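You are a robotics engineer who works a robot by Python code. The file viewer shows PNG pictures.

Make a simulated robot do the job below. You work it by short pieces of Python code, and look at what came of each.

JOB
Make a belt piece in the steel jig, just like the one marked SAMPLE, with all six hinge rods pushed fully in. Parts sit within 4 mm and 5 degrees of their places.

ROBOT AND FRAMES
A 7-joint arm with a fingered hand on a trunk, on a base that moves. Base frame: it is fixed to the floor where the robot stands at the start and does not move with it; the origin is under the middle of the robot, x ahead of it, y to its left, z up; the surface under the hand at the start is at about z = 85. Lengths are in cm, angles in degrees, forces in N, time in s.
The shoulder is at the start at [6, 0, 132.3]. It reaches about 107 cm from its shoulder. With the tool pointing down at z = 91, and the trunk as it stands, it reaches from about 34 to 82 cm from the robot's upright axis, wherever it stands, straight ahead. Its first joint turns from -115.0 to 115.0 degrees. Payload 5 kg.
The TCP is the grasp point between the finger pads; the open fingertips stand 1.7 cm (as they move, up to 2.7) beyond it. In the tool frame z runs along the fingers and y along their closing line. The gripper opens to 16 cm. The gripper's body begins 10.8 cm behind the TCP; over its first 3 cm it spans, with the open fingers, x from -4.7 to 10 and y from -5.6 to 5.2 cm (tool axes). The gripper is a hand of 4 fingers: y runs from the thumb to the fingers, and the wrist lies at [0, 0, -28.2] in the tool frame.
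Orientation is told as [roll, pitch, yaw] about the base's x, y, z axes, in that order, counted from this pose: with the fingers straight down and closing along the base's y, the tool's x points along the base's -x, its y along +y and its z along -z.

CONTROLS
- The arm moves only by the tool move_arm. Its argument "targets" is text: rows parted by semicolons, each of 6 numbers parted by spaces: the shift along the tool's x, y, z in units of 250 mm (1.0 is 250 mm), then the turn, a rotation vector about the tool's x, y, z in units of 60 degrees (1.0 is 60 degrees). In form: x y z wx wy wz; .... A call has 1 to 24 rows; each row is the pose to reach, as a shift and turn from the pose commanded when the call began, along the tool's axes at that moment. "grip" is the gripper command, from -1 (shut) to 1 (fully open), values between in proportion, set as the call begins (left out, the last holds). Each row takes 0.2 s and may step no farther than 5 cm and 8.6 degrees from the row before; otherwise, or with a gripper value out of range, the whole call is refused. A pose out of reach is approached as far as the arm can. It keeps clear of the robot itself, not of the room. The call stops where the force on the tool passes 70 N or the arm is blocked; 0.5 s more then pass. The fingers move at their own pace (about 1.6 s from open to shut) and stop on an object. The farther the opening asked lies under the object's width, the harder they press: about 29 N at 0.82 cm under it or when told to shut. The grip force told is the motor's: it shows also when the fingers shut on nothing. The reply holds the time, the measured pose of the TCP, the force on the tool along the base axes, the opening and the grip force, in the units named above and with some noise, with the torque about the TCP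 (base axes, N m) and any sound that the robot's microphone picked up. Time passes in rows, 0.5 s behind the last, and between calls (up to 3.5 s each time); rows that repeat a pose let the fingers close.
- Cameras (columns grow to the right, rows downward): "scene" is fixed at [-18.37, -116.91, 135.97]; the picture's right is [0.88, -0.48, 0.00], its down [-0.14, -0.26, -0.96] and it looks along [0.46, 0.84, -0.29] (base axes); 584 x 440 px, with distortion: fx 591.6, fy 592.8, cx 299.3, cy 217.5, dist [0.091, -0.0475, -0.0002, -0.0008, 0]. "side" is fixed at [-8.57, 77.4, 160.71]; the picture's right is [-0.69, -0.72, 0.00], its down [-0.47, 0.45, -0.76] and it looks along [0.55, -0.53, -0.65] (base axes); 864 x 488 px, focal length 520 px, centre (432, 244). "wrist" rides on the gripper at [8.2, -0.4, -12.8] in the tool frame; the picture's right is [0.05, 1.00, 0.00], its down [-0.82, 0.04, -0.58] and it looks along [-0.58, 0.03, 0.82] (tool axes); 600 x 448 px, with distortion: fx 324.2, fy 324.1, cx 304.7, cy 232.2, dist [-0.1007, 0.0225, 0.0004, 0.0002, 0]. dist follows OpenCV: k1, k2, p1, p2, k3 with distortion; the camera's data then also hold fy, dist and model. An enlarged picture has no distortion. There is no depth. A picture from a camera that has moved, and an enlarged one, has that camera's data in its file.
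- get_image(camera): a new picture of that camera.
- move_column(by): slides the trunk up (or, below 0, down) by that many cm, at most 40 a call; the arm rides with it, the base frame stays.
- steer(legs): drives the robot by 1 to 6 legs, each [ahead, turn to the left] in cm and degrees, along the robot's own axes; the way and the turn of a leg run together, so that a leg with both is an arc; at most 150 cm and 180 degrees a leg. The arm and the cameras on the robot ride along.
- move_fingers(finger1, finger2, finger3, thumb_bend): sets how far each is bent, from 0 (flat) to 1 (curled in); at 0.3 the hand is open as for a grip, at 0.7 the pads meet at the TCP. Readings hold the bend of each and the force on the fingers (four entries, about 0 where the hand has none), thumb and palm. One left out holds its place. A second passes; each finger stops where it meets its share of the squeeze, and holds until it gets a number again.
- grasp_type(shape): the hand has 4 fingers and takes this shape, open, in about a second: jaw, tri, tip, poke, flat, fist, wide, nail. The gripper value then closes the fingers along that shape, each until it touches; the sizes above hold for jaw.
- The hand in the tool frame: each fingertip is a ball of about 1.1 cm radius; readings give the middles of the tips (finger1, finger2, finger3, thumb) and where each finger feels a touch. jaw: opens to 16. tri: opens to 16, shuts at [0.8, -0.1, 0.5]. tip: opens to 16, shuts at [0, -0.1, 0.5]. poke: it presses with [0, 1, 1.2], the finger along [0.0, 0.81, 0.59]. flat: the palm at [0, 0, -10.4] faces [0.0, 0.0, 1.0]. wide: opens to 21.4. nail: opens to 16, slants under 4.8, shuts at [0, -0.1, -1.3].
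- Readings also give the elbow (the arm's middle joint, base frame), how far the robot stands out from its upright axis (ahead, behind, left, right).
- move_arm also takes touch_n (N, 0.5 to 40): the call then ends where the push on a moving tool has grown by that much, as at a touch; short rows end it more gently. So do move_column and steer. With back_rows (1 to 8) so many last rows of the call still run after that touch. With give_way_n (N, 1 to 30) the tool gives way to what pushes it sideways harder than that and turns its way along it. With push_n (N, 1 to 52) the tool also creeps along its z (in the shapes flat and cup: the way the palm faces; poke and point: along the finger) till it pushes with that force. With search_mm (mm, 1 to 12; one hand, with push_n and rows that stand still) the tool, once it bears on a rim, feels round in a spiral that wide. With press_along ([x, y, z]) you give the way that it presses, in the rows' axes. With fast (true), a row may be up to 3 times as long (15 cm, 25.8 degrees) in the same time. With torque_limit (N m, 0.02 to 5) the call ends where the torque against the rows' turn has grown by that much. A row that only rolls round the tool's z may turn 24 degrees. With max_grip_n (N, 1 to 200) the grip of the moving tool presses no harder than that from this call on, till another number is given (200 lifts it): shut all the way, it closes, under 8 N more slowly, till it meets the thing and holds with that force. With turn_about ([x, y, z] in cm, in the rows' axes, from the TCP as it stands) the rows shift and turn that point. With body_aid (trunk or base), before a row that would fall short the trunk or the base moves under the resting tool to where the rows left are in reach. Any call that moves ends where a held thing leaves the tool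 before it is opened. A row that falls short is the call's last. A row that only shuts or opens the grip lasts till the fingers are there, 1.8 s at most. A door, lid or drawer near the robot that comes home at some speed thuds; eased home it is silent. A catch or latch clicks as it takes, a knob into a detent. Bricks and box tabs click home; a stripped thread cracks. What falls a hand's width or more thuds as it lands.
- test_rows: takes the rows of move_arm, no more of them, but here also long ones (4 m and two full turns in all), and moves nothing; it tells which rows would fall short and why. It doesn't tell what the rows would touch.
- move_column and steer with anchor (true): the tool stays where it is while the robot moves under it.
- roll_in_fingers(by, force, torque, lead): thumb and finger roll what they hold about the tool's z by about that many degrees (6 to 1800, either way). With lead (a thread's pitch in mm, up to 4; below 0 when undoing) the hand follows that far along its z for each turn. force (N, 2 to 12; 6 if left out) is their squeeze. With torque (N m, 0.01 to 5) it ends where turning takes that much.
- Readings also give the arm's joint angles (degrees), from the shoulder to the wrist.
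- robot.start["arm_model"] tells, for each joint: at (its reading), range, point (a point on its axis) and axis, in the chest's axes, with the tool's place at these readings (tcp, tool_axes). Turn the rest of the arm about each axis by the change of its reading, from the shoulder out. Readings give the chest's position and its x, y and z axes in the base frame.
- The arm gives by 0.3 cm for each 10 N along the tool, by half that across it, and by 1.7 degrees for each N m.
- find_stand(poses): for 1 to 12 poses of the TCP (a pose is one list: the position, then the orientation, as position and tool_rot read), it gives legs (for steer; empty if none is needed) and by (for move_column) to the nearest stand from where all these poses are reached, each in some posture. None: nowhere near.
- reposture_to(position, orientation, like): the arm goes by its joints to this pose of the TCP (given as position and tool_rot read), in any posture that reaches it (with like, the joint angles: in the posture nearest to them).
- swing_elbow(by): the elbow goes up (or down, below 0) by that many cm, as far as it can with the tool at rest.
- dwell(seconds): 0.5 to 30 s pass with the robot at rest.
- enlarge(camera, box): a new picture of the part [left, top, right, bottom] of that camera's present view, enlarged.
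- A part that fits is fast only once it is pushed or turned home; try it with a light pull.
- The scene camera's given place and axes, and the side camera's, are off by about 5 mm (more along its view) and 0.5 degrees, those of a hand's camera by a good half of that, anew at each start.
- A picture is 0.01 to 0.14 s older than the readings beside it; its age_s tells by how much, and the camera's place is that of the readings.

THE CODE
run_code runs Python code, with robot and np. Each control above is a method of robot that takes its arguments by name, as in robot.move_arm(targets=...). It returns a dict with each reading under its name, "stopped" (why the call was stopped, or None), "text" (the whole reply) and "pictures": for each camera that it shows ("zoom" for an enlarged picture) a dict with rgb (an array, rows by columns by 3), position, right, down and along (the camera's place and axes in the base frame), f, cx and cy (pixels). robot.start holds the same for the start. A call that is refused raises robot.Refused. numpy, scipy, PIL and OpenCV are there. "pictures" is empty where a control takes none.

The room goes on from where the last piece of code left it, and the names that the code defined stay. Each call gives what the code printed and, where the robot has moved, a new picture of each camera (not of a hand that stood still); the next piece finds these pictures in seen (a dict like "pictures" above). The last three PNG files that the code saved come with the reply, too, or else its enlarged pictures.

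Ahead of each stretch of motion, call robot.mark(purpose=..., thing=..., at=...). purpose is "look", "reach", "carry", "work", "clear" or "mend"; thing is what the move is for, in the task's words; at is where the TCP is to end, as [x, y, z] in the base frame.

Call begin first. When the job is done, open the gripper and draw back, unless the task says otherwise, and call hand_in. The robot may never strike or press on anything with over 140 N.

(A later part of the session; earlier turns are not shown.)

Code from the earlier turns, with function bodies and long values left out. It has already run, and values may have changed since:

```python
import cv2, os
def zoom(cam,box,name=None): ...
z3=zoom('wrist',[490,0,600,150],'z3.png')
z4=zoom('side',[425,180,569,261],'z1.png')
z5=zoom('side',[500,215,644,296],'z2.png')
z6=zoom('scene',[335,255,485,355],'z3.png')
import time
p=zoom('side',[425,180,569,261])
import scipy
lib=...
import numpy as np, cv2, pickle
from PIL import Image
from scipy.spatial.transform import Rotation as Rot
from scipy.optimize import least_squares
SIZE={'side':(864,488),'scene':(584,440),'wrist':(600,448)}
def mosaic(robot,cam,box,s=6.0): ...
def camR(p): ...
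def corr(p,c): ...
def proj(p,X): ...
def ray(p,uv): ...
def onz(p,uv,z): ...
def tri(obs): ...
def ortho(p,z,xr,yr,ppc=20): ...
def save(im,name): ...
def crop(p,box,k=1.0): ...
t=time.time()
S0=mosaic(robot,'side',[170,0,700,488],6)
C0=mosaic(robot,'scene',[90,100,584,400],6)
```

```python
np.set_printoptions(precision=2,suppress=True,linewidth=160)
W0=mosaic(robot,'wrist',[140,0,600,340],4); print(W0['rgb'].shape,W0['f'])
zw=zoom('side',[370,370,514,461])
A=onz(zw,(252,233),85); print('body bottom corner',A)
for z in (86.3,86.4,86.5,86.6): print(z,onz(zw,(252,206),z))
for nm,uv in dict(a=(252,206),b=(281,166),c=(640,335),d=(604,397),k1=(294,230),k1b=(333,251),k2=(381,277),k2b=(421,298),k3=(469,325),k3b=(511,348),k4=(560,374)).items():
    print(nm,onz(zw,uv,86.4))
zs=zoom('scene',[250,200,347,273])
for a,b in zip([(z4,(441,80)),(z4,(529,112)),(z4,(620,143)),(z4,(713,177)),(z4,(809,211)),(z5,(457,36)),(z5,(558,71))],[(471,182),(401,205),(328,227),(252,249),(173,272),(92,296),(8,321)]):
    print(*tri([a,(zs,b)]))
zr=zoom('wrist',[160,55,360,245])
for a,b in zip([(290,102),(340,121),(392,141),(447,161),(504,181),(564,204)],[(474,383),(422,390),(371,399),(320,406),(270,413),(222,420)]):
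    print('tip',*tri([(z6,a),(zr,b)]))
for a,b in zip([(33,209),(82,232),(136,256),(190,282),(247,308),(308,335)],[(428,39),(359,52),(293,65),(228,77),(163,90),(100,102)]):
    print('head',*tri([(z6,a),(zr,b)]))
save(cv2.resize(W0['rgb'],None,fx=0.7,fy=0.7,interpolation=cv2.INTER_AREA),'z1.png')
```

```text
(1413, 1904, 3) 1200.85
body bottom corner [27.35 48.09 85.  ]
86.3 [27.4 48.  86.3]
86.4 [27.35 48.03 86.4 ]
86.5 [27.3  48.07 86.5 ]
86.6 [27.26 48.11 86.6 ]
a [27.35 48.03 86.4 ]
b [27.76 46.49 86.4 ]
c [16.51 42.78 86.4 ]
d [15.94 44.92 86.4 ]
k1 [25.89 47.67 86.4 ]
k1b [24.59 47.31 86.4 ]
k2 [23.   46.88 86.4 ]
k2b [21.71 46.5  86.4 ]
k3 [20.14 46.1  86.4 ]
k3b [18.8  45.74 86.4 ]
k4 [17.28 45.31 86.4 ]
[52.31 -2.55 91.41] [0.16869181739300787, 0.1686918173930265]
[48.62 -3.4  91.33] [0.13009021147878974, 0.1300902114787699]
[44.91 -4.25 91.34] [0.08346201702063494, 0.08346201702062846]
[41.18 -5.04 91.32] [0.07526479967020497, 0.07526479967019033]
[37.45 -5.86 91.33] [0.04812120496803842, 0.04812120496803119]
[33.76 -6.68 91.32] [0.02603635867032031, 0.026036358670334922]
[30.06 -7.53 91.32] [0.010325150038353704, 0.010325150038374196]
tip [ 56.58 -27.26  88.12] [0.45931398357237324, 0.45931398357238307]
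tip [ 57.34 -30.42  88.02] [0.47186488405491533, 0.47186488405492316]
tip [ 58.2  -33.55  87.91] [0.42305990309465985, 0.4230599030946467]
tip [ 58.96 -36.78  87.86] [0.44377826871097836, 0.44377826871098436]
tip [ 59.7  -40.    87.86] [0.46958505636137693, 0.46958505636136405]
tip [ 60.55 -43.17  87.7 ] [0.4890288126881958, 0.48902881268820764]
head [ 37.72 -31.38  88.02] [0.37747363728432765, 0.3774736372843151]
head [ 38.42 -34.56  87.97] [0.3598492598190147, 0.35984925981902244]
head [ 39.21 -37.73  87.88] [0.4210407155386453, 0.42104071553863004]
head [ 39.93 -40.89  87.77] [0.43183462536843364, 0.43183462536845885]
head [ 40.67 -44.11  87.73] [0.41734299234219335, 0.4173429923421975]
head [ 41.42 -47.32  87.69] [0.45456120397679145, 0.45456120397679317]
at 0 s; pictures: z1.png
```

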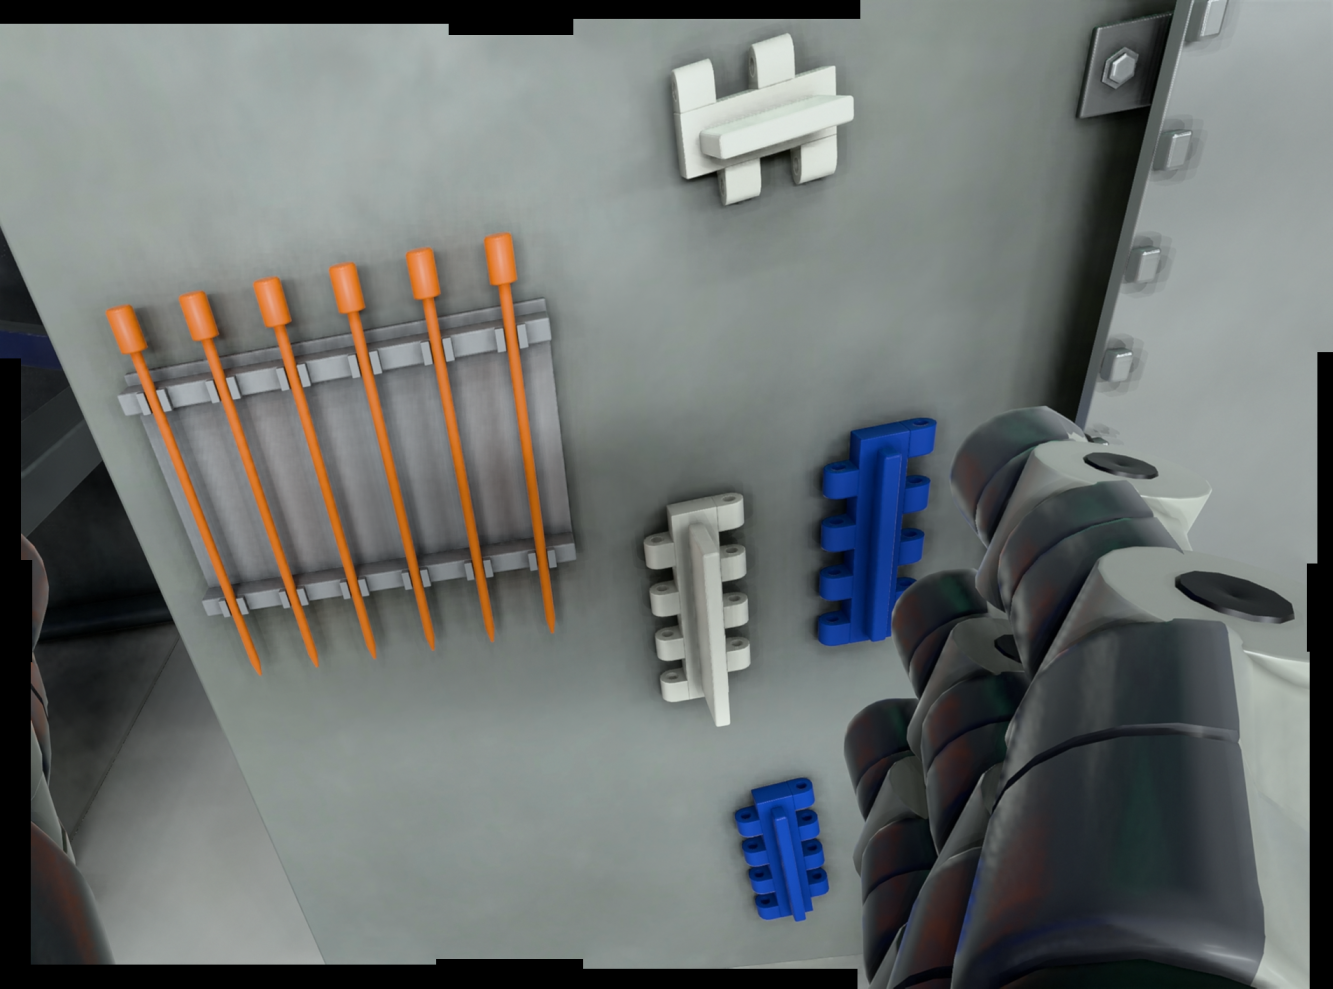

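```python
lib2=r'''
from scipy.ndimage import map_coordinates, gaussian_filter
E3=np.eye(3)
def unit(a): return a/np.maximum(np.linalg.norm(a,axis=-1,keepdims=True),1e-12)
class G:
    # edge samples (point, tangent, usable, kind) and convex solids, in an object frame
    def __init__(s,cam): s.cam=np.asarray(cam,float); s.P=[]; s.T=[]; s.K=[]; s.S=[]; s.M=[]
    def add(s,P,T,ok,kind):
        P=np.atleast_2d(P); s.P.append(P); s.T.append(np.broadcast_to(T,P.shape)); s.K.append(np.broadcast_to(ok,len(P))); s.M.append(np.broadcast_to(kind,len(P)))
    def box(s,c,h,r,n,skipbottom=False):
        c=np.asarray(c,float); h=np.asarray(h,float)
        for ax in range(3):
            if n[ax]==0: continue
            i,j=(ax+1)%3,(ax+2)%3
            t=((np.arange(n[ax])+0.5)/n[ax]*2-1)*max(h[ax]-r-0.05,0.01)
            sg=np.array([[1,1],[1,-1],[-1,1],[-1,-1]],float)
            a=np.repeat(sg[:,:1]*E3[i],len(t),0); b=np.repeat(sg[:,1:]*E3[j],len(t),0)
            P=c+a*(h[i]-r)+b*(h[j]-r)+np.tile(t,4)[:,None]*E3[ax]
            v=s.cam-P; va=(v*a).sum(1); vb=(v*b).sum(1)
            fa,fb=va>0,vb>0
            nn=np.where((fa&fb)[:,None],(a+b)/2**.5,unit(a*np.abs(vb)[:,None]+b*np.abs(va)[:,None]))
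            ok=fa|fb
            vn=np.hypot(va,vb); ok&=~(fa&fb&(np.minimum(va,vb)/vn<0.12))
            kind=np.where(fa&fb,1,0)
            bot=(a[:,2]<-.5)|(b[:,2]<-.5); kind=np.where(bot,2,kind)
            if skipbottom: ok&=~bot
            s.add(P+r*nn,E3[ax],ok,kind)
        sh=0.03+0.3*r
        s.S.append((np.r_[E3,-E3],np.r_[c+h-sh,-(c-h+sh)]))
    def cyl(s,c,ax,hl,r,n,ends=(1,1),m=12,re=0.0):
        c=np.asarray(c,float); i,j=(ax+1)%3,(ax+2)%3
        v=s.cam-c; d=np.hypot(v[i],v[j]); a0=np.arctan2(v[j],v[i]); da=np.arccos(min(1,r/d))
        t=((np.arange(n)+0.5)/n*2-1)*(hl-re)
        for a in (a0+da,a0-da):
            s.add(c+r*(np.cos(a)*E3[i]+np.sin(a)*E3[j])+t[:,None]*E3[ax],E3[ax],True,0)
        an=np.arange(m)*2*np.pi/m; N=np.cos(an)[:,None]*E3[i]+np.sin(an)[:,None]*E3[j]; T=np.cross(E3[ax],N)
        for e,sg in zip(ends,(-1,1)):
            if not e: continue
            P=c+sg*(hl-re)*E3[ax]+(r-re)*N; vv=s.cam-P; va=vv[:,ax]*sg; vb=(vv*N).sum(1); fa,fb=va>0,vb>0
            nn=np.where((fa&fb)[:,None],(N+sg*E3[ax])/2**.5,unit(sg*E3[ax]*np.abs(vb)[:,None]+N*np.abs(va)[:,None]))
            s.add(P+re*nn,T,fa^fb,0)
        s.S.append((np.r_[N,[E3[ax]],[-E3[ax]]],np.r_[N@c+r*0.94,c[ax]+hl-0.03-.3*re,-(c[ax]-hl+0.03+.3*re)]))
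    def out(s): return np.concatenate(s.P),np.concatenate(s.T),np.concatenate(s.K),np.concatenate(s.M),s.S
AN=np.radians(np.linspace(-80,80,7)); AN2=np.radians(np.linspace(-90,90,9))
def module(cam,D,n,white):
    g=G(cam); L=n*D['kp']-D['gap']; h=D['h']; b=D['b']; P2=D['P']/2; r=h/2
    g.box([0,0,h/2],[L/2,b/2,h/2],0.02,[4*n,4,3])
    hr=D['hf'] if white else D['hr']
    g.box([0,0,(h+hr-0.5)/2],[L/2-D['re'],D['t']/2,(hr-h+0.5)/2],D['rr'],[4*n,2,6 if white else 3])
    for sg in (1,-1):
        for k in range(n):
            u=-sg*((n*D['kp'])/2-D['kp']/4-k*D['kp']); kw=D['kw']/2
            c=np.array([u,sg*P2,r]); N=np.stack([0*AN,sg*np.cos(AN),np.sin(AN)],1)
            for e in (-1,1):
                P=c+e*kw*E3[0]+r*N; v=g.cam-P; fa=v[:,0]*e>0; fb=(v*N).sum(1)>0
                g.add(P,np.cross(E3[0],N),fa|fb,np.where(N[:,2]<-.6,2,np.where(fa&fb,1,0)))
                P=np.array([[u+e*kw,sg*(b/2+f*(P2-b/2)),h] for f in (.3,.8)]); fa=(g.cam[0]-P[:,0])*e>0
                g.add(P,E3[1],True,np.where(fa,1,0))
            v=g.cam-c; a0=np.arctan2(v[2],v[1]); da=np.arccos(min(1,r/np.hypot(v[1],v[2])))
            for a in (a0+da,a0-da):
                nn=np.array([0,np.cos(a),np.sin(a)])
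                g.add(c+r*nn+np.array([-.6,0,.6])[:,None]*kw*E3[0],E3[0],nn[1]*sg>0,2 if nn[2]<-.3 else 0)
            N=np.stack([0*AN2,sg*np.cos(AN2),np.sin(AN2)],1)
            g.S.append((np.r_[N,[E3[0]],[-E3[0]],[-sg*E3[1]]],np.r_[N@c+r-0.04,u+kw-0.03,-(u-kw+0.03),-(b/2-0.1)]))
    return g.out()
def jig(cam,D):
    g=G(cam); W=D['jw']/2; L=D['jl']/2; t=D['jt']; hr=D['jh']; lo=D['lo']; ex=D['jx']
    # origin: middle of the pocket floor; u toward the lugs
    g.box([(-W-t+W+ex)/2,0,-D['pt']/2],[(2*W+t+ex)/2,L+t,D['pt']/2],0.05,[20,28,1])
    g.box([-W-t/2,0,D['jh2']/2],[t/2,L+t,D['jh2']/2],0.12,[1,28,1],True)
    for sg in (1,-1): g.box([ex/2,sg*(L+t/2),hr/2],[W+ex/2,t/2,hr/2],0.12,[20,1,1],True)
    for k in range(7): g.box([W+D['lw']/2,(k-3)*D['P']+lo,D['lh']/2],[D['lw']/2,D['ll']/2,D['lh']/2],0.12,[2,3,2],True)
    return g.out()
def rod(cam,D):
    # origin: where the head meets the shaft; x toward the tip
    g=G(cam)
    g.cyl([-D['hl']/2,0,0],0,D['hl']/2,D['hd']/2,6,m=16,re=0.12)
    sl=D['rl']-D['tl']
    g.cyl([sl/2,0,0],0,sl/2,D['rd']/2,30,ends=(0,0))
    v=unit(g.cam-[D['rl'],0,0]); w=unit(np.cross(v,E3[0]))
    g.add(np.array([[D['rl'],0,0]]*3),w,True,0)
    return g.out()
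def hidden(cam,P,S,eps=0.0):
    d=cam-P; hid=np.zeros(len(P),bool)
    for N,o in S:
        den=d@N.T; num=o-P@N.T
        with np.errstate(divide='ignore',invalid='ignore'): t=num/den
        tmax=np.where(den>0,t,np.inf).min(1); tmin=np.where(den<0,t,-np.inf).max(1)
        hid|=(np.maximum(tmin,0)<np.minimum(tmax,1))
    return hid
def Rz(a): return Rot.from_euler('z',a,degrees=True).as_matrix()
def prep(p,sig=1.0):
    if '_s' not in p: p['_s']=gaussian_filter(np.sqrt(p['rgb'].astype(np.float32)/255),(sig,sig,0))
    return p['_s']
def search(p,uv,nrm,rng,thr=0.006,sig=1.0):
    im=prep(p,sig); s=np.arange(-rng-1,rng+1.01,0.5); tg=np.stack([-nrm[:,1],nrm[:,0]],1)
    pr=0
    for o in (-2,0,2):
        q=uv[:,None,:]+s[None,:,None]*nrm[:,None,:]+o*tg[:,None,:]
        pr=pr+np.stack([map_coordinates(im[...,c],[q[...,1],q[...,0]],order=1,mode='nearest') for c in range(3)],-1)/3
    gr=np.linalg.norm(pr[:,2:]-pr[:,:-2],axis=-1); ss=s[1:-1]
    pk=(gr[:,1:-1]>=gr[:,:-2])&(gr[:,1:-1]>gr[:,2:])
    sc=np.where(pk,gr[:,1:-1]*np.exp(-0.5*(ss[1:-1]/(0.7*rng))**2),0)
    k=sc.argmax(1)+1; ii=np.arange(len(uv)); a,b,c=gr[ii,k-1],gr[ii,k],gr[ii,k+1]
    off=ss[k]+0.5*0.5*(a-c)/np.where(np.abs(a-2*b+c)>1e-9,a-2*b+c,-1)
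    return off,np.where(sc.max(1)>0,b,0)
def draw(p,uv,col=(255,0,0),im=None,rad=1):
    im=p['rgb'].copy() if im is None else im
    for q in uv:
        if np.all(np.abs(q)<1e5): cv2.circle(im,(int(round(q[0]*8)),int(round(q[1]*8))),rad*8,col,-1,cv2.LINE_AA,3)
    return im
class Fit:
    # X: name -> value; items: (picture, campose(X)->picture, [ (gen(cam,X), pose(X)->(R,t), name) ])
    def __init__(s,X): s.X=X; s.views=[]
    def world(s,pc,ob,X):
        R,t=ob[1](X); P,T,K,M,S=ob[0]((pc['position']-t)@R,X)
        return P@R.T+t,T@R.T,K,M,[(N@R.T,o+N@R.T@t) for N,o in S]
    def match(s,rng_cm,minpx=2.0,kinds=(0,1,2),thr=0.012):
        s.m=[]
        for p,cf,obs,occ,mask in s.views:
            pc=cf(p,s.X); ws=[s.world(pc,ob,s.X) for ob in obs]; wo=[s.world(pc,ob,s.X) for ob in occ]
            H,W=p['rgb'].shape[:2]
            uvs=[proj(pc,w[0]) for w in ws+wo]; bb=[np.r_[u.min(0),u.max(0)] for u in uvs]
            for i,(ob,(P,T,K,M,S)) in enumerate(zip(obs,ws)):
                uv=uvs[i]; dep=(P-pc['position'])@pc['along']
                ok=K&np.isin(M,kinds)&(dep>2)&(uv[:,0]>6)&(uv[:,1]>6)&(uv[:,0]<W-7)&(uv[:,1]<H-7)
                if ok.sum()<3: continue
                for j,w in enumerate(ws+wo):
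                    if (bb[j][:2]<bb[i][2:]).all() and (bb[j][2:]>bb[i][:2]).all():
                        idx=np.nonzero(ok)[0]; ok[idx[hidden(pc['position'],P[idx],w[4])]]=False
                idx=np.nonzero(ok)[0]
                if mask is not None and len(idx): idx=idx[mask(pc,P[idx],uv[idx],ob)]
                if len(idx)<3: continue
                q=uv[idx].round().astype(int); idx=idx[p['rgb'][q[:,1],q[:,0]].max(1)>0]
                if len(idx)<3: continue
                tg=proj(pc,P[idx]+0.01*T[idx])-uv[idx]; ppc=pc['f']/np.median(dep[idx])
                good=np.linalg.norm(tg,axis=1)>0.01*ppc*0.25; idx=idx[good]; tg=unit(tg[good]); nr=np.stack([tg[:,1],-tg[:,0]],1)
                if len(idx)<3: continue
                off,st=search(p,uv[idx],nr,max(minpx,rng_cm*ppc))
                w=np.clip(st/(3*thr),0,1)*(st>thr)*np.choose(M[idx],[1,.6,.35])
                k=w>0
                s.m.append(dict(p=p,cf=cf,ob=ob,idx=idx[k],q=(uv[idx]+off[:,None]*nr)[k],n=nr[k],w=w[k],ppc=ppc,all=uv[idx]))
    def res1(s,m,X):
        pc=m['cf'](m['p'],X); R,t=m['ob'][1](X); P=m['ob'][0]((pc['position']-t)@R,X)[0][m['idx']]@R.T+t
        return ((proj(pc,P)-m['q'])*m['n']).sum(1)
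    def solve(s,free,prior={},sig=0.7,iters=2,extra=None):
        class Tr(dict):
            def __getitem__(d,k): d.used.add(k); return dict.__getitem__(d,k)
        ix={k:i for i,k in enumerate(free)}
        for it in range(iters):
            A=np.zeros((len(free),)*2); b=np.zeros(len(free))
            for m in s.m:
                if len(m['idx'])==0: continue
                X=Tr(s.X); X.used=set(); r=s.res1(m,X); m['r']=r; ks=[k for k in X.used if k in ix]
                if not ks: continue
                J=np.zeros((len(r),len(ks)))
                for j,k in enumerate(ks):
                    X2=dict(s.X); X2[k]+=1e-4; J[:,j]=np.clip((s.res1(m,X2)-r)/1e-4,-3e3,3e3)
                sg=sig*m['p'].get('sig',1.0); w=m['w']/(1+(r/sg)**2)/sg**2*0.1
                ii=[ix[k] for k in ks]; A[np.ix_(ii,ii)]+=J.T@(J*w[:,None]); b[ii]-=J.T@(w*r)
            if extra is not None:
                X=Tr(s.X); X.used=set(); r=extra(X); ks=[k for k in X.used if k in ix]; J=np.zeros((len(r),len(ks)))
                for j,k in enumerate(ks):
                    X2=dict(s.X); X2[k]+=1e-4; J[:,j]=(extra(X2)-r)/1e-4
                ii=[ix[k] for k in ks]; A[np.ix_(ii,ii)]+=J.T@J; b[ii]-=J.T@r
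            for k,i in ix.items():
                if k in prior: mu,sd=prior[k]; A[i,i]+=1/sd**2; b[i]-=(s.X[k]-mu)/sd**2
                A[i,i]+=0.01
            d=np.linalg.solve(A,b)
            for k,i in ix.items(): s.X[k]+=d[i]
        s.sd=dict(zip(free,np.sqrt(np.diag(np.linalg.inv(A)))))
    def report(s):
        for m in s.m:
            if len(m['idx']):
                r=s.res1(m,s.X); print(m['p'].get('name',''),m['ob'][2],len(r),'/',len(m['all']),'med px %.2f'%np.median(np.abs(r)),'ppc %.0f'%m['ppc'])
    def show(s,p,names=None,pad=25,k=1.0):
        uv=[m['all'] for m in s.m if m['p'] is p and (names is None or m['ob'][2] in names)]
        uv=np.concatenate(uv); lo=np.maximum(uv.min(0)-pad,0).astype(int); hi=uv.max(0)+pad
        c=crop({a:b for a,b in p.items() if a!='_s'},[*lo,*hi],k)
        return draw(c,(uv-lo+0.5)*k-0.5)
def sheet(ims,W=1500):
    rows=[];cur=[];w=0
    for im in ims:
        if cur and w+im.shape[1]>W: rows.append(cur);cur=[];w=0
        cur.append(im); w+=im.shape[1]+4
    rows.append(cur); Wt=max(sum(i.shape[1]+4 for i in r) for r in rows)
    o=np.zeros((sum(max(i.shape[0] for i in r)+4 for r in rows),Wt,3),np.uint8); y=0
    for r in rows:
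        x=0
        for im in r: o[y:y+im.shape[0],x:x+im.shape[1]]=im; x+=im.shape[1]+4
        y+=max(i.shape[0] for i in r)+4
    return o
'''
open('lib2.py','w').write(lib2); exec(lib2)
S0['name']='side'; C0['name']='scene'; W0['name']='w0'
# rough poses from the rib tops
o1=ortho(S0,87.4,(10,85),(-25,72),13); 
def grid(im,xr,yr,ppc,st=10):
    im=im.copy()
    for x in range(int(np.ceil(xr[0]/st)*st),int(xr[1]),st):
        r=int((xr[1]-x)*ppc); cv2.line(im,(0,r),(im.shape[1],r),(255,255,0),1); cv2.putText(im,str(x),(2,r-2),0,0.5,(255,0,0),1)
    for y in range(int(np.ceil(yr[0]/st)*st),int(yr[1]),st):
        c=int((yr[1]-y)*ppc); cv2.line(im,(c,0),(c,im.shape[0]),(255,255,0),1); cv2.putText(im,str(y),(c+2,14),0,0.5,(255,0,0),1)
    return im
save(grid(ortho(S0,86.4,(10,85),(-25,72),13),(10,85),(-25,72),13),'z1.png')
save(grid(ortho(W0,86.4,(25,90),(-50,0),13),(25,90),(-50,0),13),'z2.png')
```

```text
at 0 s; pictures: z1.png, z2.png
```

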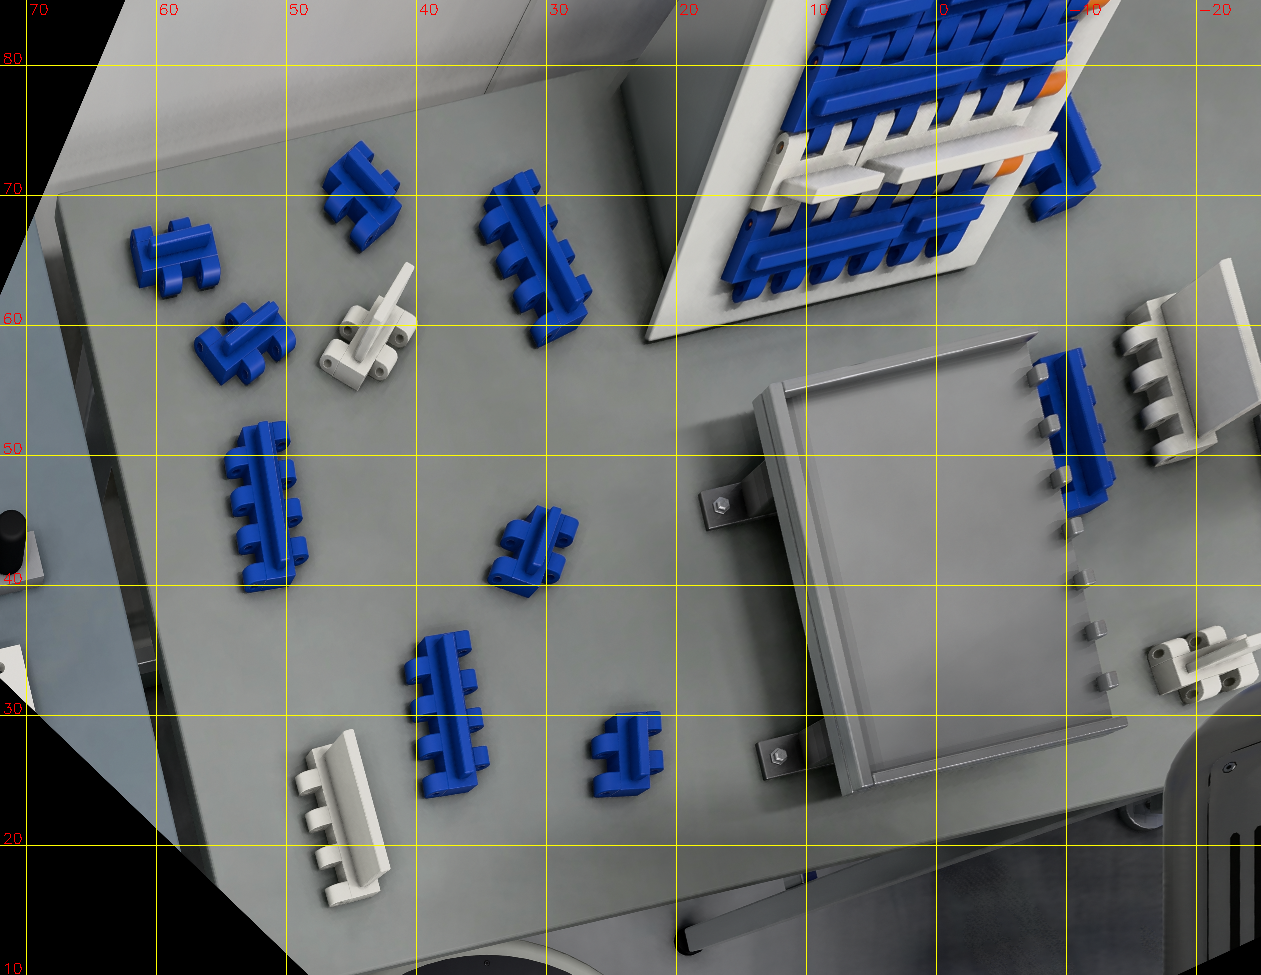

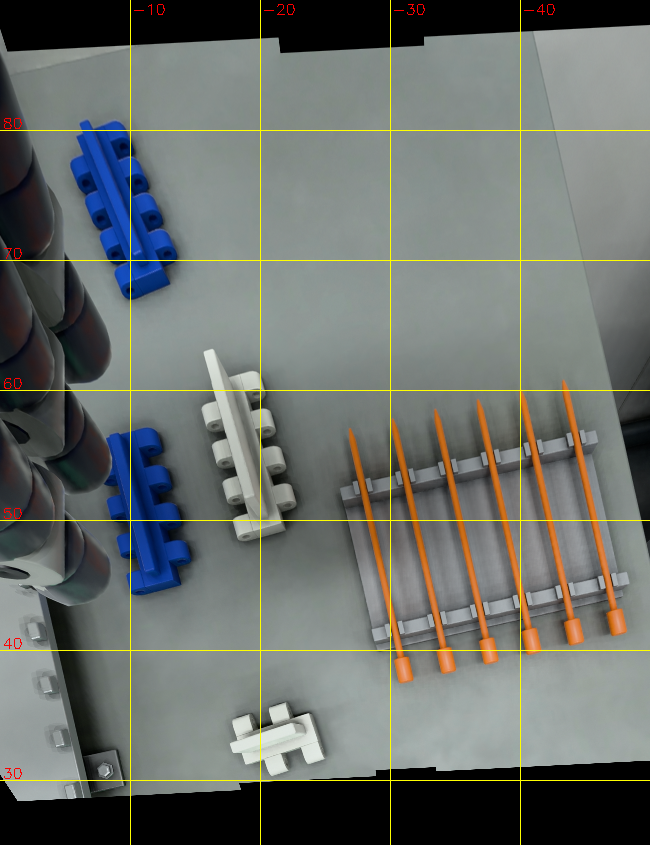

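```python
mods={'BS1':(65.3,58.5,-76),'BS2':(59.0,53.2,-51),'BS3':(70.3,44.2,47),'WS1':(59.0,43.8,-28),'BL1':(65.5,30.8,27),'BL2':(46.4,51.5,8),'BS4':(42.8,30.9,-20),'BL3':(30.4,37.6,10),'BS5':(27.3,23.8,2),'WL1':(21.9,45.4,16),'BL4':(74.2,-9.6,21),'BL5':(50.9,-11.4,13),'WL2':(55.2,-19.2,14),'WS2':(33.2,-21.4,-75)}
X=dict(kp=3.0,gap=0.1,h=1.4,b=2.1,P=3.8,hf=5.4,hr=2.6,re=0.55,t=0.8,rr=0.15,kw=1.35,tz=85.0)
for k,v in mods.items(): X[k+'x'],X[k+'y'],X[k+'a']=map(float,v)
for c in 'SCW':
    for i in range(6): X[c+str(i)]=0.0
def camf(c): return lambda p,X: corr(p,[X[c+str(i)] for i in range(6)])
cS,cC,cW=camf('S'),camf('C'),camf('W')
def modgen(k): return lambda cam,X: module(cam,X,4 if k[1]=='L' else 2,k[0]=='W')
def modob(k): return (modgen(k),lambda X:(Rz(X[k+'a']),np.array([X[k+'x'],X[k+'y'],X['tz']])),k)
OB={k:modob(k) for k in mods}
F=Fit(X)
left=['BS1','BS2','BS3','WS1','BL1','BL2','BS4','BL3','BS5','WL1']
F.views=[(S0,cS,[OB[k] for k in left],[],None)]
fr=[k+s for k in left for s in 'xya']
for rng,sg in ((0.35,4),(0.25,2),(0.2,2)):
    F.match(rng); F.solve(fr,sig=sg)
dims=['gap','h','b','hf','hr','re','t','kw','kp']
for rng,sg in ((0.25,2),(0.2,1.5),(0.12,1),(0.1,.7)):
    F.match(rng); F.solve(fr+dims,sig=sg)
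print({k:round(X[k],3) for k in dims}); F.report()
save(sheet([F.show(S0,[k]) for k in left]),'z1.png')
```

```text
{'gap': np.float64(0.106), 'h': np.float64(1.348), 'b': np.float64(2.282), 'hf': np.float64(4.917), 'hr': np.float64(2.468), 're': np.float64(0.603), 't': np.float64(0.84), 'kw': np.float64(1.375), 'kp': np.float64(3.003)}
side BS1 123 / 124 med px 0.31 ppc 32
side BS2 128 / 129 med px 0.29 ppc 32
side BS3 120 / 120 med px 0.29 ppc 29
side WS1 117 / 117 med px 0.58 ppc 30
side BL1 207 / 207 med px 0.29 ppc 28
side BL2 237 / 237 med px 0.26 ppc 34
side BS4 133 / 133 med px 0.26 ppc 31
side BL3 240 / 240 med px 0.27 ppc 34
side BS5 123 / 126 med px 0.23 ppc 32
side WL1 182 / 183 med px 0.46 ppc 39
at 0 s; pictures: z1.png
```

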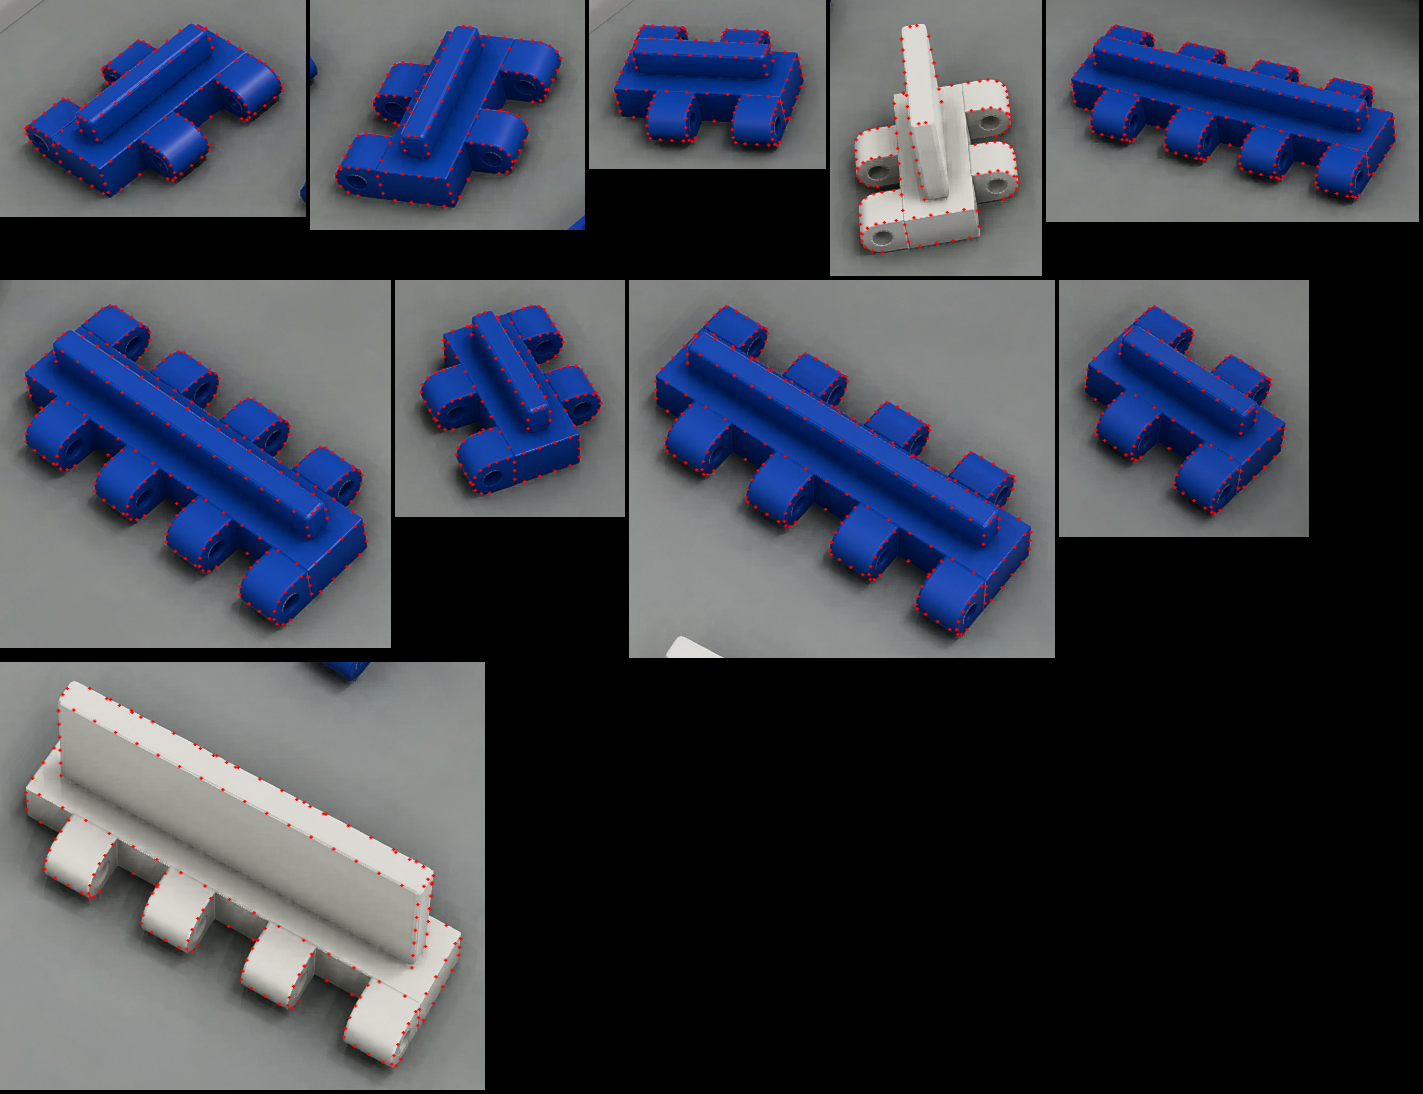

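```python
zq=zoom('scene',[180,195,277,268])
for nm,a,b in [('near right rail top outer',(z5,(659,101)),(zq,(352,381))),('near left top',(z5,(453,431)),(zq,(49,241))),('near left plate bottom',(z5,(446,468)),(zq,(50,278))),('far right top',(z4,(383,56)),(zs,(527,168)))]:
    P,e=tri([a,b]); print(nm,P,e,(P-[41.18,-5.04,91.32])@Rz(-77.4))
for nm,p,uv,z in [('far left top outer',z4,(98,318),91.4),('inner corner far',z4,(131,311),91.4),('inner near',z5,(441,409),91.4),('plate edge near',z5,(626,107),90.8)]:
    print(nm,(onz(p,uv,z)-[41.18,-5.04,91.32])@Rz(-77.4))
save(sheet([crop(S0,[2150,1490,2420,1780],3)['rgb'],crop(S0,[1600,1300,1800,1480],3)['rgb'],crop(S0,[2480,1330,2680,1480],3)['rgb']]),'z1.png')
```

```text
near right rail top outer [26.64 -8.68 91.26] [0.05173172423327268, 0.05173172423326193] [  0.38 -14.98  -0.06]
near left top [22.2  10.48 91.43] [0.07493948454147031, 0.074939484541457] [-19.29 -15.13   0.11]
near left plate bottom [22.14 10.51 89.89] [0.0411539125314061, 0.04115391253138891] [-19.33 -15.19  -1.43]
far right top [55.06 -2.25 91.4 ] [0.2555393189852288, 0.2555393189852611] [ 0.31 14.15  0.08]
far left top outer [-19.68  14.44   0.08]
inner corner far [-18.71  13.68   0.08]
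inner near [-18.48 -14.38   0.08]
plate edge near [  0.06 -13.97  -0.52]
at 0 s; pictures: z1.png
```

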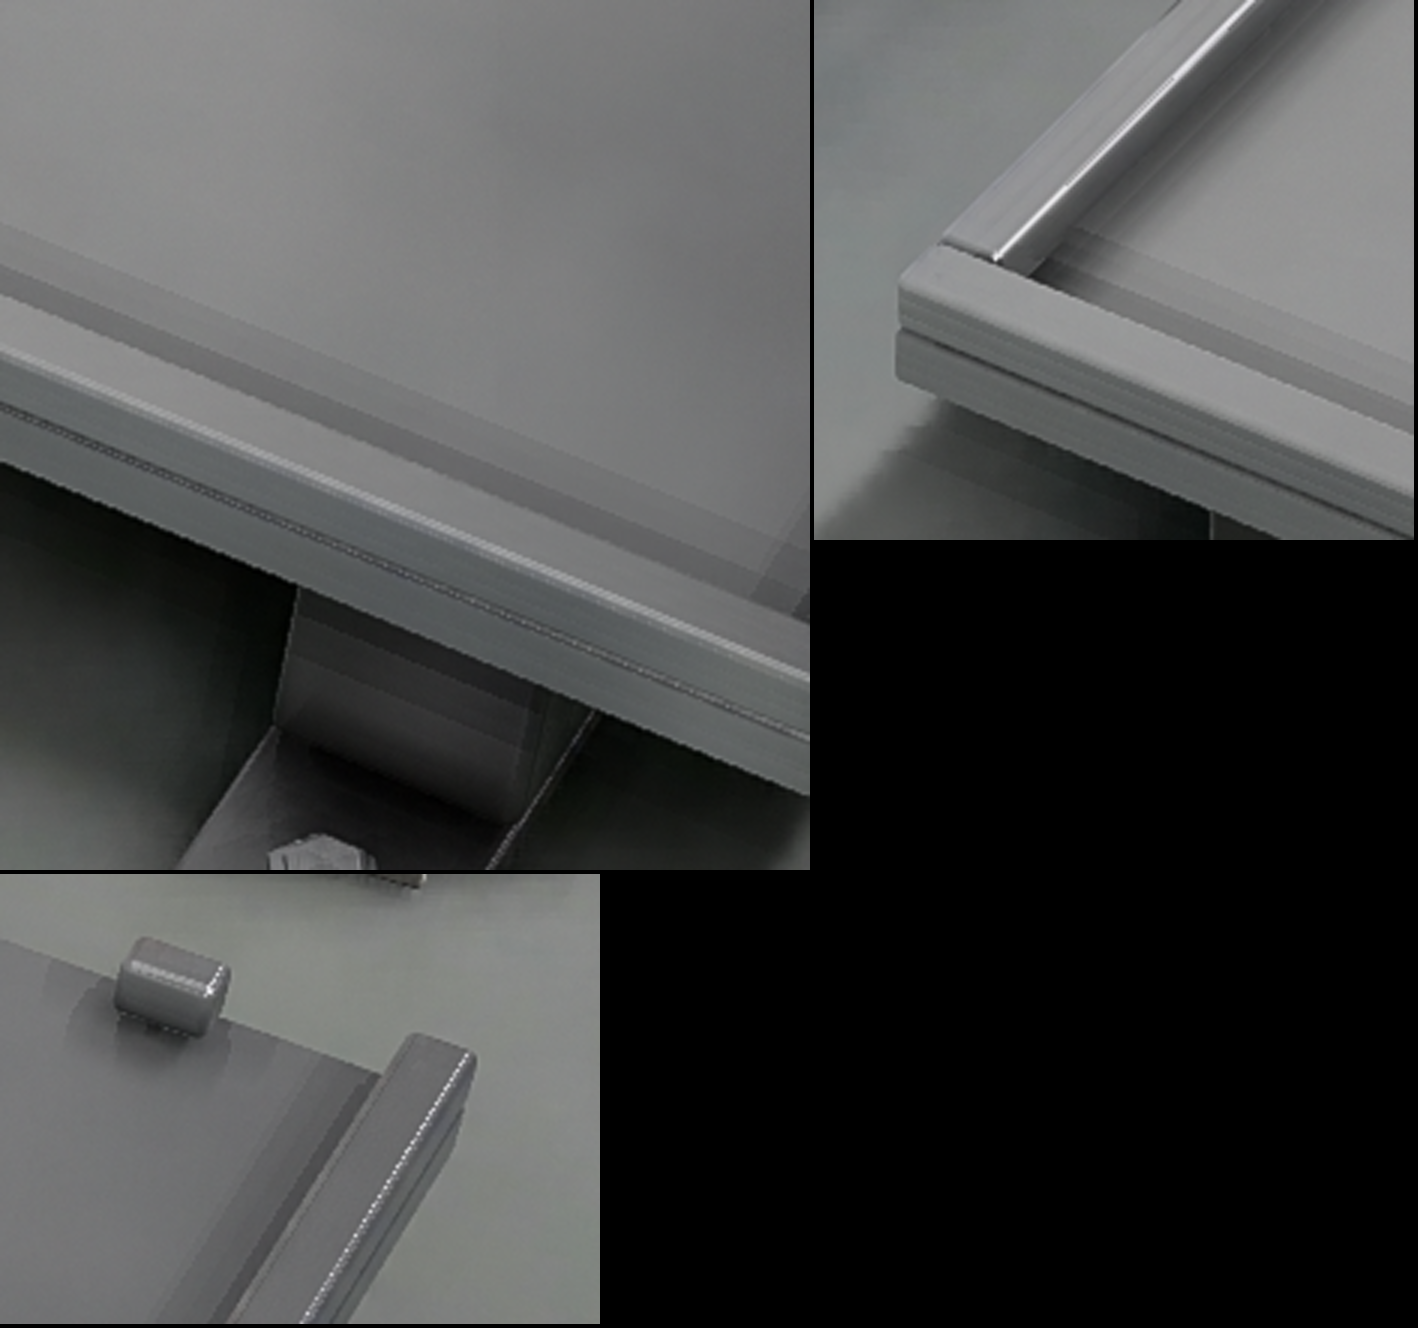

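```python
# coarse: picked points
pts=[]
for a,b in zip([(z4,(441,80)),(z4,(529,112)),(z4,(620,143)),(z4,(713,177)),(z4,(809,211)),(z5,(457,36)),(z5,(558,71))],[(471,182),(401,205),(328,227),(252,249),(173,272),(92,296),(8,321)]):
    pts.append([('S',)+a,('C',zs,b)])
for i,uv in zip((3,4,5),[(333,356),(361,256),(391,142)]): pts[i].append(('W',z3,uv))
pts.append([('S',z5,(453,431)),('C',zq,(49,241))])
def fromortho(p,c,r): return proj(p,[85-r/12,55-c/12,85])
stip=[(1026,302),(1066,292),(1106,283),(1146,274),(1186,264),(1226,255)]
for a,b,c in zip([(290,102),(340,121),(392,141),(447,161),(504,181),(564,204)],[(474,383),(422,390),(371,399),(320,406),(270,413),(222,420)],stip):
    pts.append([('C',z6,a),('W',zr,b),('S',S0,fromortho(S0,*c))])
for a,b in zip([(33,209),(82,232),(136,256),(190,282),(247,308),(308,335)],[(428,39),(359,52),(293,65),(228,77),(163,90),(100,102)]):
    pts.append([('C',z6,a),('W',zr,b)])
sd={'S':[.4,.4,.8,.4,.4,.4],'C':[.4,.4,.8,.4,.4,.4],'W':[.2,.2,.3,.25,.25,.25]}
def rs(v):
    cc={c:v[6*i:6*i+6] for i,c in enumerate('SCW')}; r=[]
    for o in pts:
        ob=[(corr(p,cc[c]),uv) for c,p,uv in o]; P,_=tri(ob)
        for p,uv in ob: r+=list((proj(p,P)-uv)/p['f']*np.linalg.norm(P-p['position'])/0.06)
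    return np.r_[r,v/np.r_[sd['S'],sd['C'],sd['W']]]
v=least_squares(rs,np.zeros(18),loss='soft_l1').x; print(v.reshape(3,6))
cc={c:v[6*i:6*i+6] for i,c in enumerate('SCW')}
PP=np.array([tri([(corr(p,cc[c]),uv) for c,p,uv in o])[0] for o in pts]); print(PP)
```

```text
[[ 0.55  0.36 -0.9  -0.19 -0.03 -0.13]
 [-1.33  0.03  1.05 -0.5   0.44 -0.31]
 [-0.08  0.3   0.16  0.19  0.18  0.18]]
[[ 51.81  -3.02  90.48]
 [ 48.1   -3.9   90.41]
 [ 44.37  -4.8   90.43]
 [ 40.62  -5.68  90.41]
 [ 36.88  -6.5   90.45]
 [ 33.17  -7.34  90.45]
 [ 29.46  -8.23  90.47]
 [ 21.72   9.61  90.3 ]
 [ 56.84 -26.92  87.16]
 [ 57.57 -30.12  87.14]
 [ 58.33 -33.33  87.15]
 [ 59.05 -36.58  87.15]
 [ 59.8  -39.78  87.18]
 [ 60.55 -42.99  87.14]
 [ 37.78 -31.09  87.  ]
 [ 38.45 -34.34  87.05]
 [ 39.21 -37.55  87.04]
 [ 39.9  -40.75  87.01]
 [ 40.61 -43.98  87.05]
 [ 41.34 -47.19  87.08]]
at 0 s; pictures: none, as the robot has not moved
```

```python
for i,c in enumerate('SCW'):
    for j in range(6): X[c+str(j)]=v[6*i+j]
# move the left modules with the new side camera and a new table height
X['tz']=84.1
for k in left:
    uv=proj(S0,[X[k+'x'],X[k+'y'],86.3]); P=onz(cS(S0,X),uv,X['tz']+1.3); X[k+'x'],X[k+'y']=P[:2]; 
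right=['BL4','BL5','WL2','WS2']
for k in right:
    uv=proj(W0,[X[k+'x'],X[k+'y'],86.3]); P=onz(cW(W0,X),uv,X['tz']+1.3); X[k+'x'],X[k+'y']=P[:2]
X.update(jw=18.2,jl=28.0,jt=1.0,jh=0.8,jh2=0.8,lo=0.3,jx=0.8,pt=0.8,lw=0.8,ll=1.2,lh=0.8,Ja=-76.9)
c=PP[3]+Rz(X['Ja'])@[-9.5,-0.3,-0.8]; X['Jx'],X['Jy'],X['Jz']=c
OB['J']=(jig,lambda X:(Rz(X['Ja']),np.array([X['Jx'],X['Jy'],X['Jz']])),'J')
X.update(hl=1.9,hd=1.25,rl=17.6,tl=1.2,rd=0.5,Rz=87.1)
def rodob(i): return (rod,lambda X:(Rz(X[f'R{i}a']),np.array([X[f'R{i}x'],X[f'R{i}y'],X['Rz']])),f'R{i}')
for i in range(6):
    d=unit(PP[8+i]-PP[14+i]); X[f'R{i}a']=np.degrees(np.arctan2(d[1],d[0])); X[f'R{i}x'],X[f'R{i}y']=(PP[14+i]+1.9*d)[:2]; OB[f'R{i}']=rodob(i)
rods=[f'R{i}' for i in range(6)]
def polymask(polys):
    def f(pc,P,uv,ob):
        ok=np.ones(len(uv),bool)
        for po in polys: ok&=np.array([cv2.pointPolygonTest(np.float32(po),(float(a),float(b)),False)<0 for a,b in uv])
        return ok
    return f
mW0=polymask([np.array([(940,440),(1010,398),(1340,420),(1340,990),(840,990),(835,720),(885,580),(960,540)])/0.7])
F.views=[(S0,cS,[OB[k] for k in left+['BL5','WL2','WS2','J']+rods],[],None),
 (C0,cC,[OB[k] for k in ['BS1','BS2','BS3','WS1','BL2','BS4','BL3','BS5','WL1']+right+['J']+rods],[],None),
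 (W0,cW,[OB[k] for k in right+['J']+rods],[],mW0)]
prior={c+str(j):(0,sd[c][j]) for c in 'SCW' for j in range(6)}
cams=list(prior)
poses=[k+s for k in list(mods)+rods+['J'] for s in 'xya']+['Jz','Rz','tz']
t=time.time()
for rng,sg in ((0.5,5),(0.35,3),(0.25,2)):
    F.match(rng); F.solve(poses+cams,prior,sig=sg)
jd=['jw','jl','jt','jh','jh2','lo','jx','pt','lw','ll','lh','P']; rd=['hl','hd','rl','rd']
for rng,sg in ((0.25,2),(0.2,1.5),(0.12,1),(0.1,.7)):
    F.match(rng); F.solve(poses+cams+[d for d in dims if d!='kp']+jd+rd,prior,sig=sg)
print(time.time()-t)
print({k:round(float(X[k]),3) for k in dims+jd+rd+cams+['Jx','Jy','Jz','Ja','Rz','tz']}); F.report()
save(sheet([F.show(S0,['J']),F.show(C0,['J'])]),'z1.png')
save(F.show(W0,k=0.8),'z2.png'); save(sheet([F.show(C0,rods),F.show(C0,left),F.show(C0,right)]),'z3.png')
```

```text
54.791831970214844
{'gap': 0.099, 'h': 1.352, 'b': 2.295, 'hf': 4.842, 'hr': 2.469, 're': 0.606, 't': 0.84, 'kw': 1.382, 'kp': 3.003, 'jw': 18.081, 'jl': 28.221, 'jt': 0.928, 'jh': 0.747, 'jh2': 0.733, 'lo': -0.033, 'jx': 0.74, 'pt': 0.801, 'lw': 0.73, 'll': 1.187, 'lh': 0.77, 'P': 3.8, 'hl': 1.794, 'hd': 1.133, 'rl': 17.72, 'rd': 0.47, 'S0': 0.394, 'S1': 0.211, 'S2': -0.023, 'S3': -0.16, 'S4': 0.188, 'S5': 0.087, 'C0': -0.601, 'C1': -0.2, 'C2': 1.071, 'C3': -0.624, 'C4': 0.143, 'C5': -0.112, 'W0': -0.104, 'W1': 0.155, 'W2': 0.218, 'W3': 0.25, 'W4': 0.084, 'W5': -0.179, 'Jx': 38.493, 'Jy': 3.346, 'Jz': 89.731, 'Ja': -77.122, 'Rz': 87.114, 'tz': 84.565}
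side BS1 123 / 124 med px 0.32 ppc 32
side BS2 128 / 129 med px 0.32 ppc 32
side BS3 121 / 121 med px 0.31 ppc 29
side WS1 114 / 117 med px 0.66 ppc 30
side BL1 207 / 207 med px 0.27 ppc 28
side BL2 237 / 237 med px 0.25 ppc 34
side BS4 133 / 133 med px 0.40 ppc 31
side BL3 240 / 240 med px 0.28 ppc 34
side BS5 122 / 126 med px 0.24 ppc 32
side WL1 188 / 191 med px 0.56 ppc 39
side BL5 118 / 120 med px 0.50 ppc 24
side WL2 111 / 176 med px 0.61 ppc 23
side WS2 90 / 122 med px 0.87 ppc 25
side J 350 / 377 med px 0.62 ppc 28
side R0 90 / 90 med px 0.52 ppc 23
side R1 89 / 89 med px 0.33 ppc 23
side R2 89 / 89 med px 0.23 ppc 23
side R3 89 / 89 med px 0.23 ppc 22
side R4 89 / 89 med px 0.28 ppc 22
side R5 89 / 89 med px 0.49 ppc 22
scene BS1 64 / 70 med px 0.78 ppc 18
scene BS2 68 / 70 med px 0.54 ppc 19
scene BS3 75 / 121 med px 1.21 ppc 19
scene WS1 87 / 105 med px 0.66 ppc 20
scene BL2 170 / 175 med px 0.43 ppc 20
scene BS4 77 / 78 med px 0.86 ppc 22
scene BL3 167 / 175 med px 0.39 ppc 22
scene BS5 60 / 64 med px 1.05 ppc 24
scene WL1 170 / 187 med px 0.64 ppc 22
scene BL4 114 / 202 med px 1.16 ppc 25
scene BL5 81 / 163 med px 1.16 ppc 27
scene WL2 113 / 188 med px 1.69 ppc 28
scene WS2 67 / 116 med px 1.26 ppc 31
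scene J 322 / 361 med px 0.68 ppc 27
scene R0 89 / 89 med px 0.42 ppc 31
scene R1 89 / 89 med px 0.31 ppc 32
scene R2 89 / 89 med px 0.30 ppc 33
scene R3 84 / 89 med px 0.27 ppc 33
scene R4 86 / 89 med px 0.30 ppc 34
scene R5 83 / 89 med px 0.38 ppc 35
w0 BL4 211 / 213 med px 0.30 ppc 21
w0 BL5 133 / 206 med px 1.51 ppc 28
w0 WL2 243 / 247 med px 0.53 ppc 26
w0 WS2 113 / 115 med px 0.49 ppc 36
w0 J 80 / 83 med px 0.56 ppc 38
w0 R0 89 / 89 med px 0.30 ppc 32
w0 R1 89 / 89 med px 0.26 ppc 31
w0 R2 91 / 91 med px 0.27 ppc 31
w0 R3 90 / 90 med px 0.27 ppc 31
w0 R4 89 / 89 med px 0.21 ppc 30
w0 R5 89 / 89 med px 0.22 ppc 30
at 0 s; pictures: z1.png, z2.png, z3.png
```

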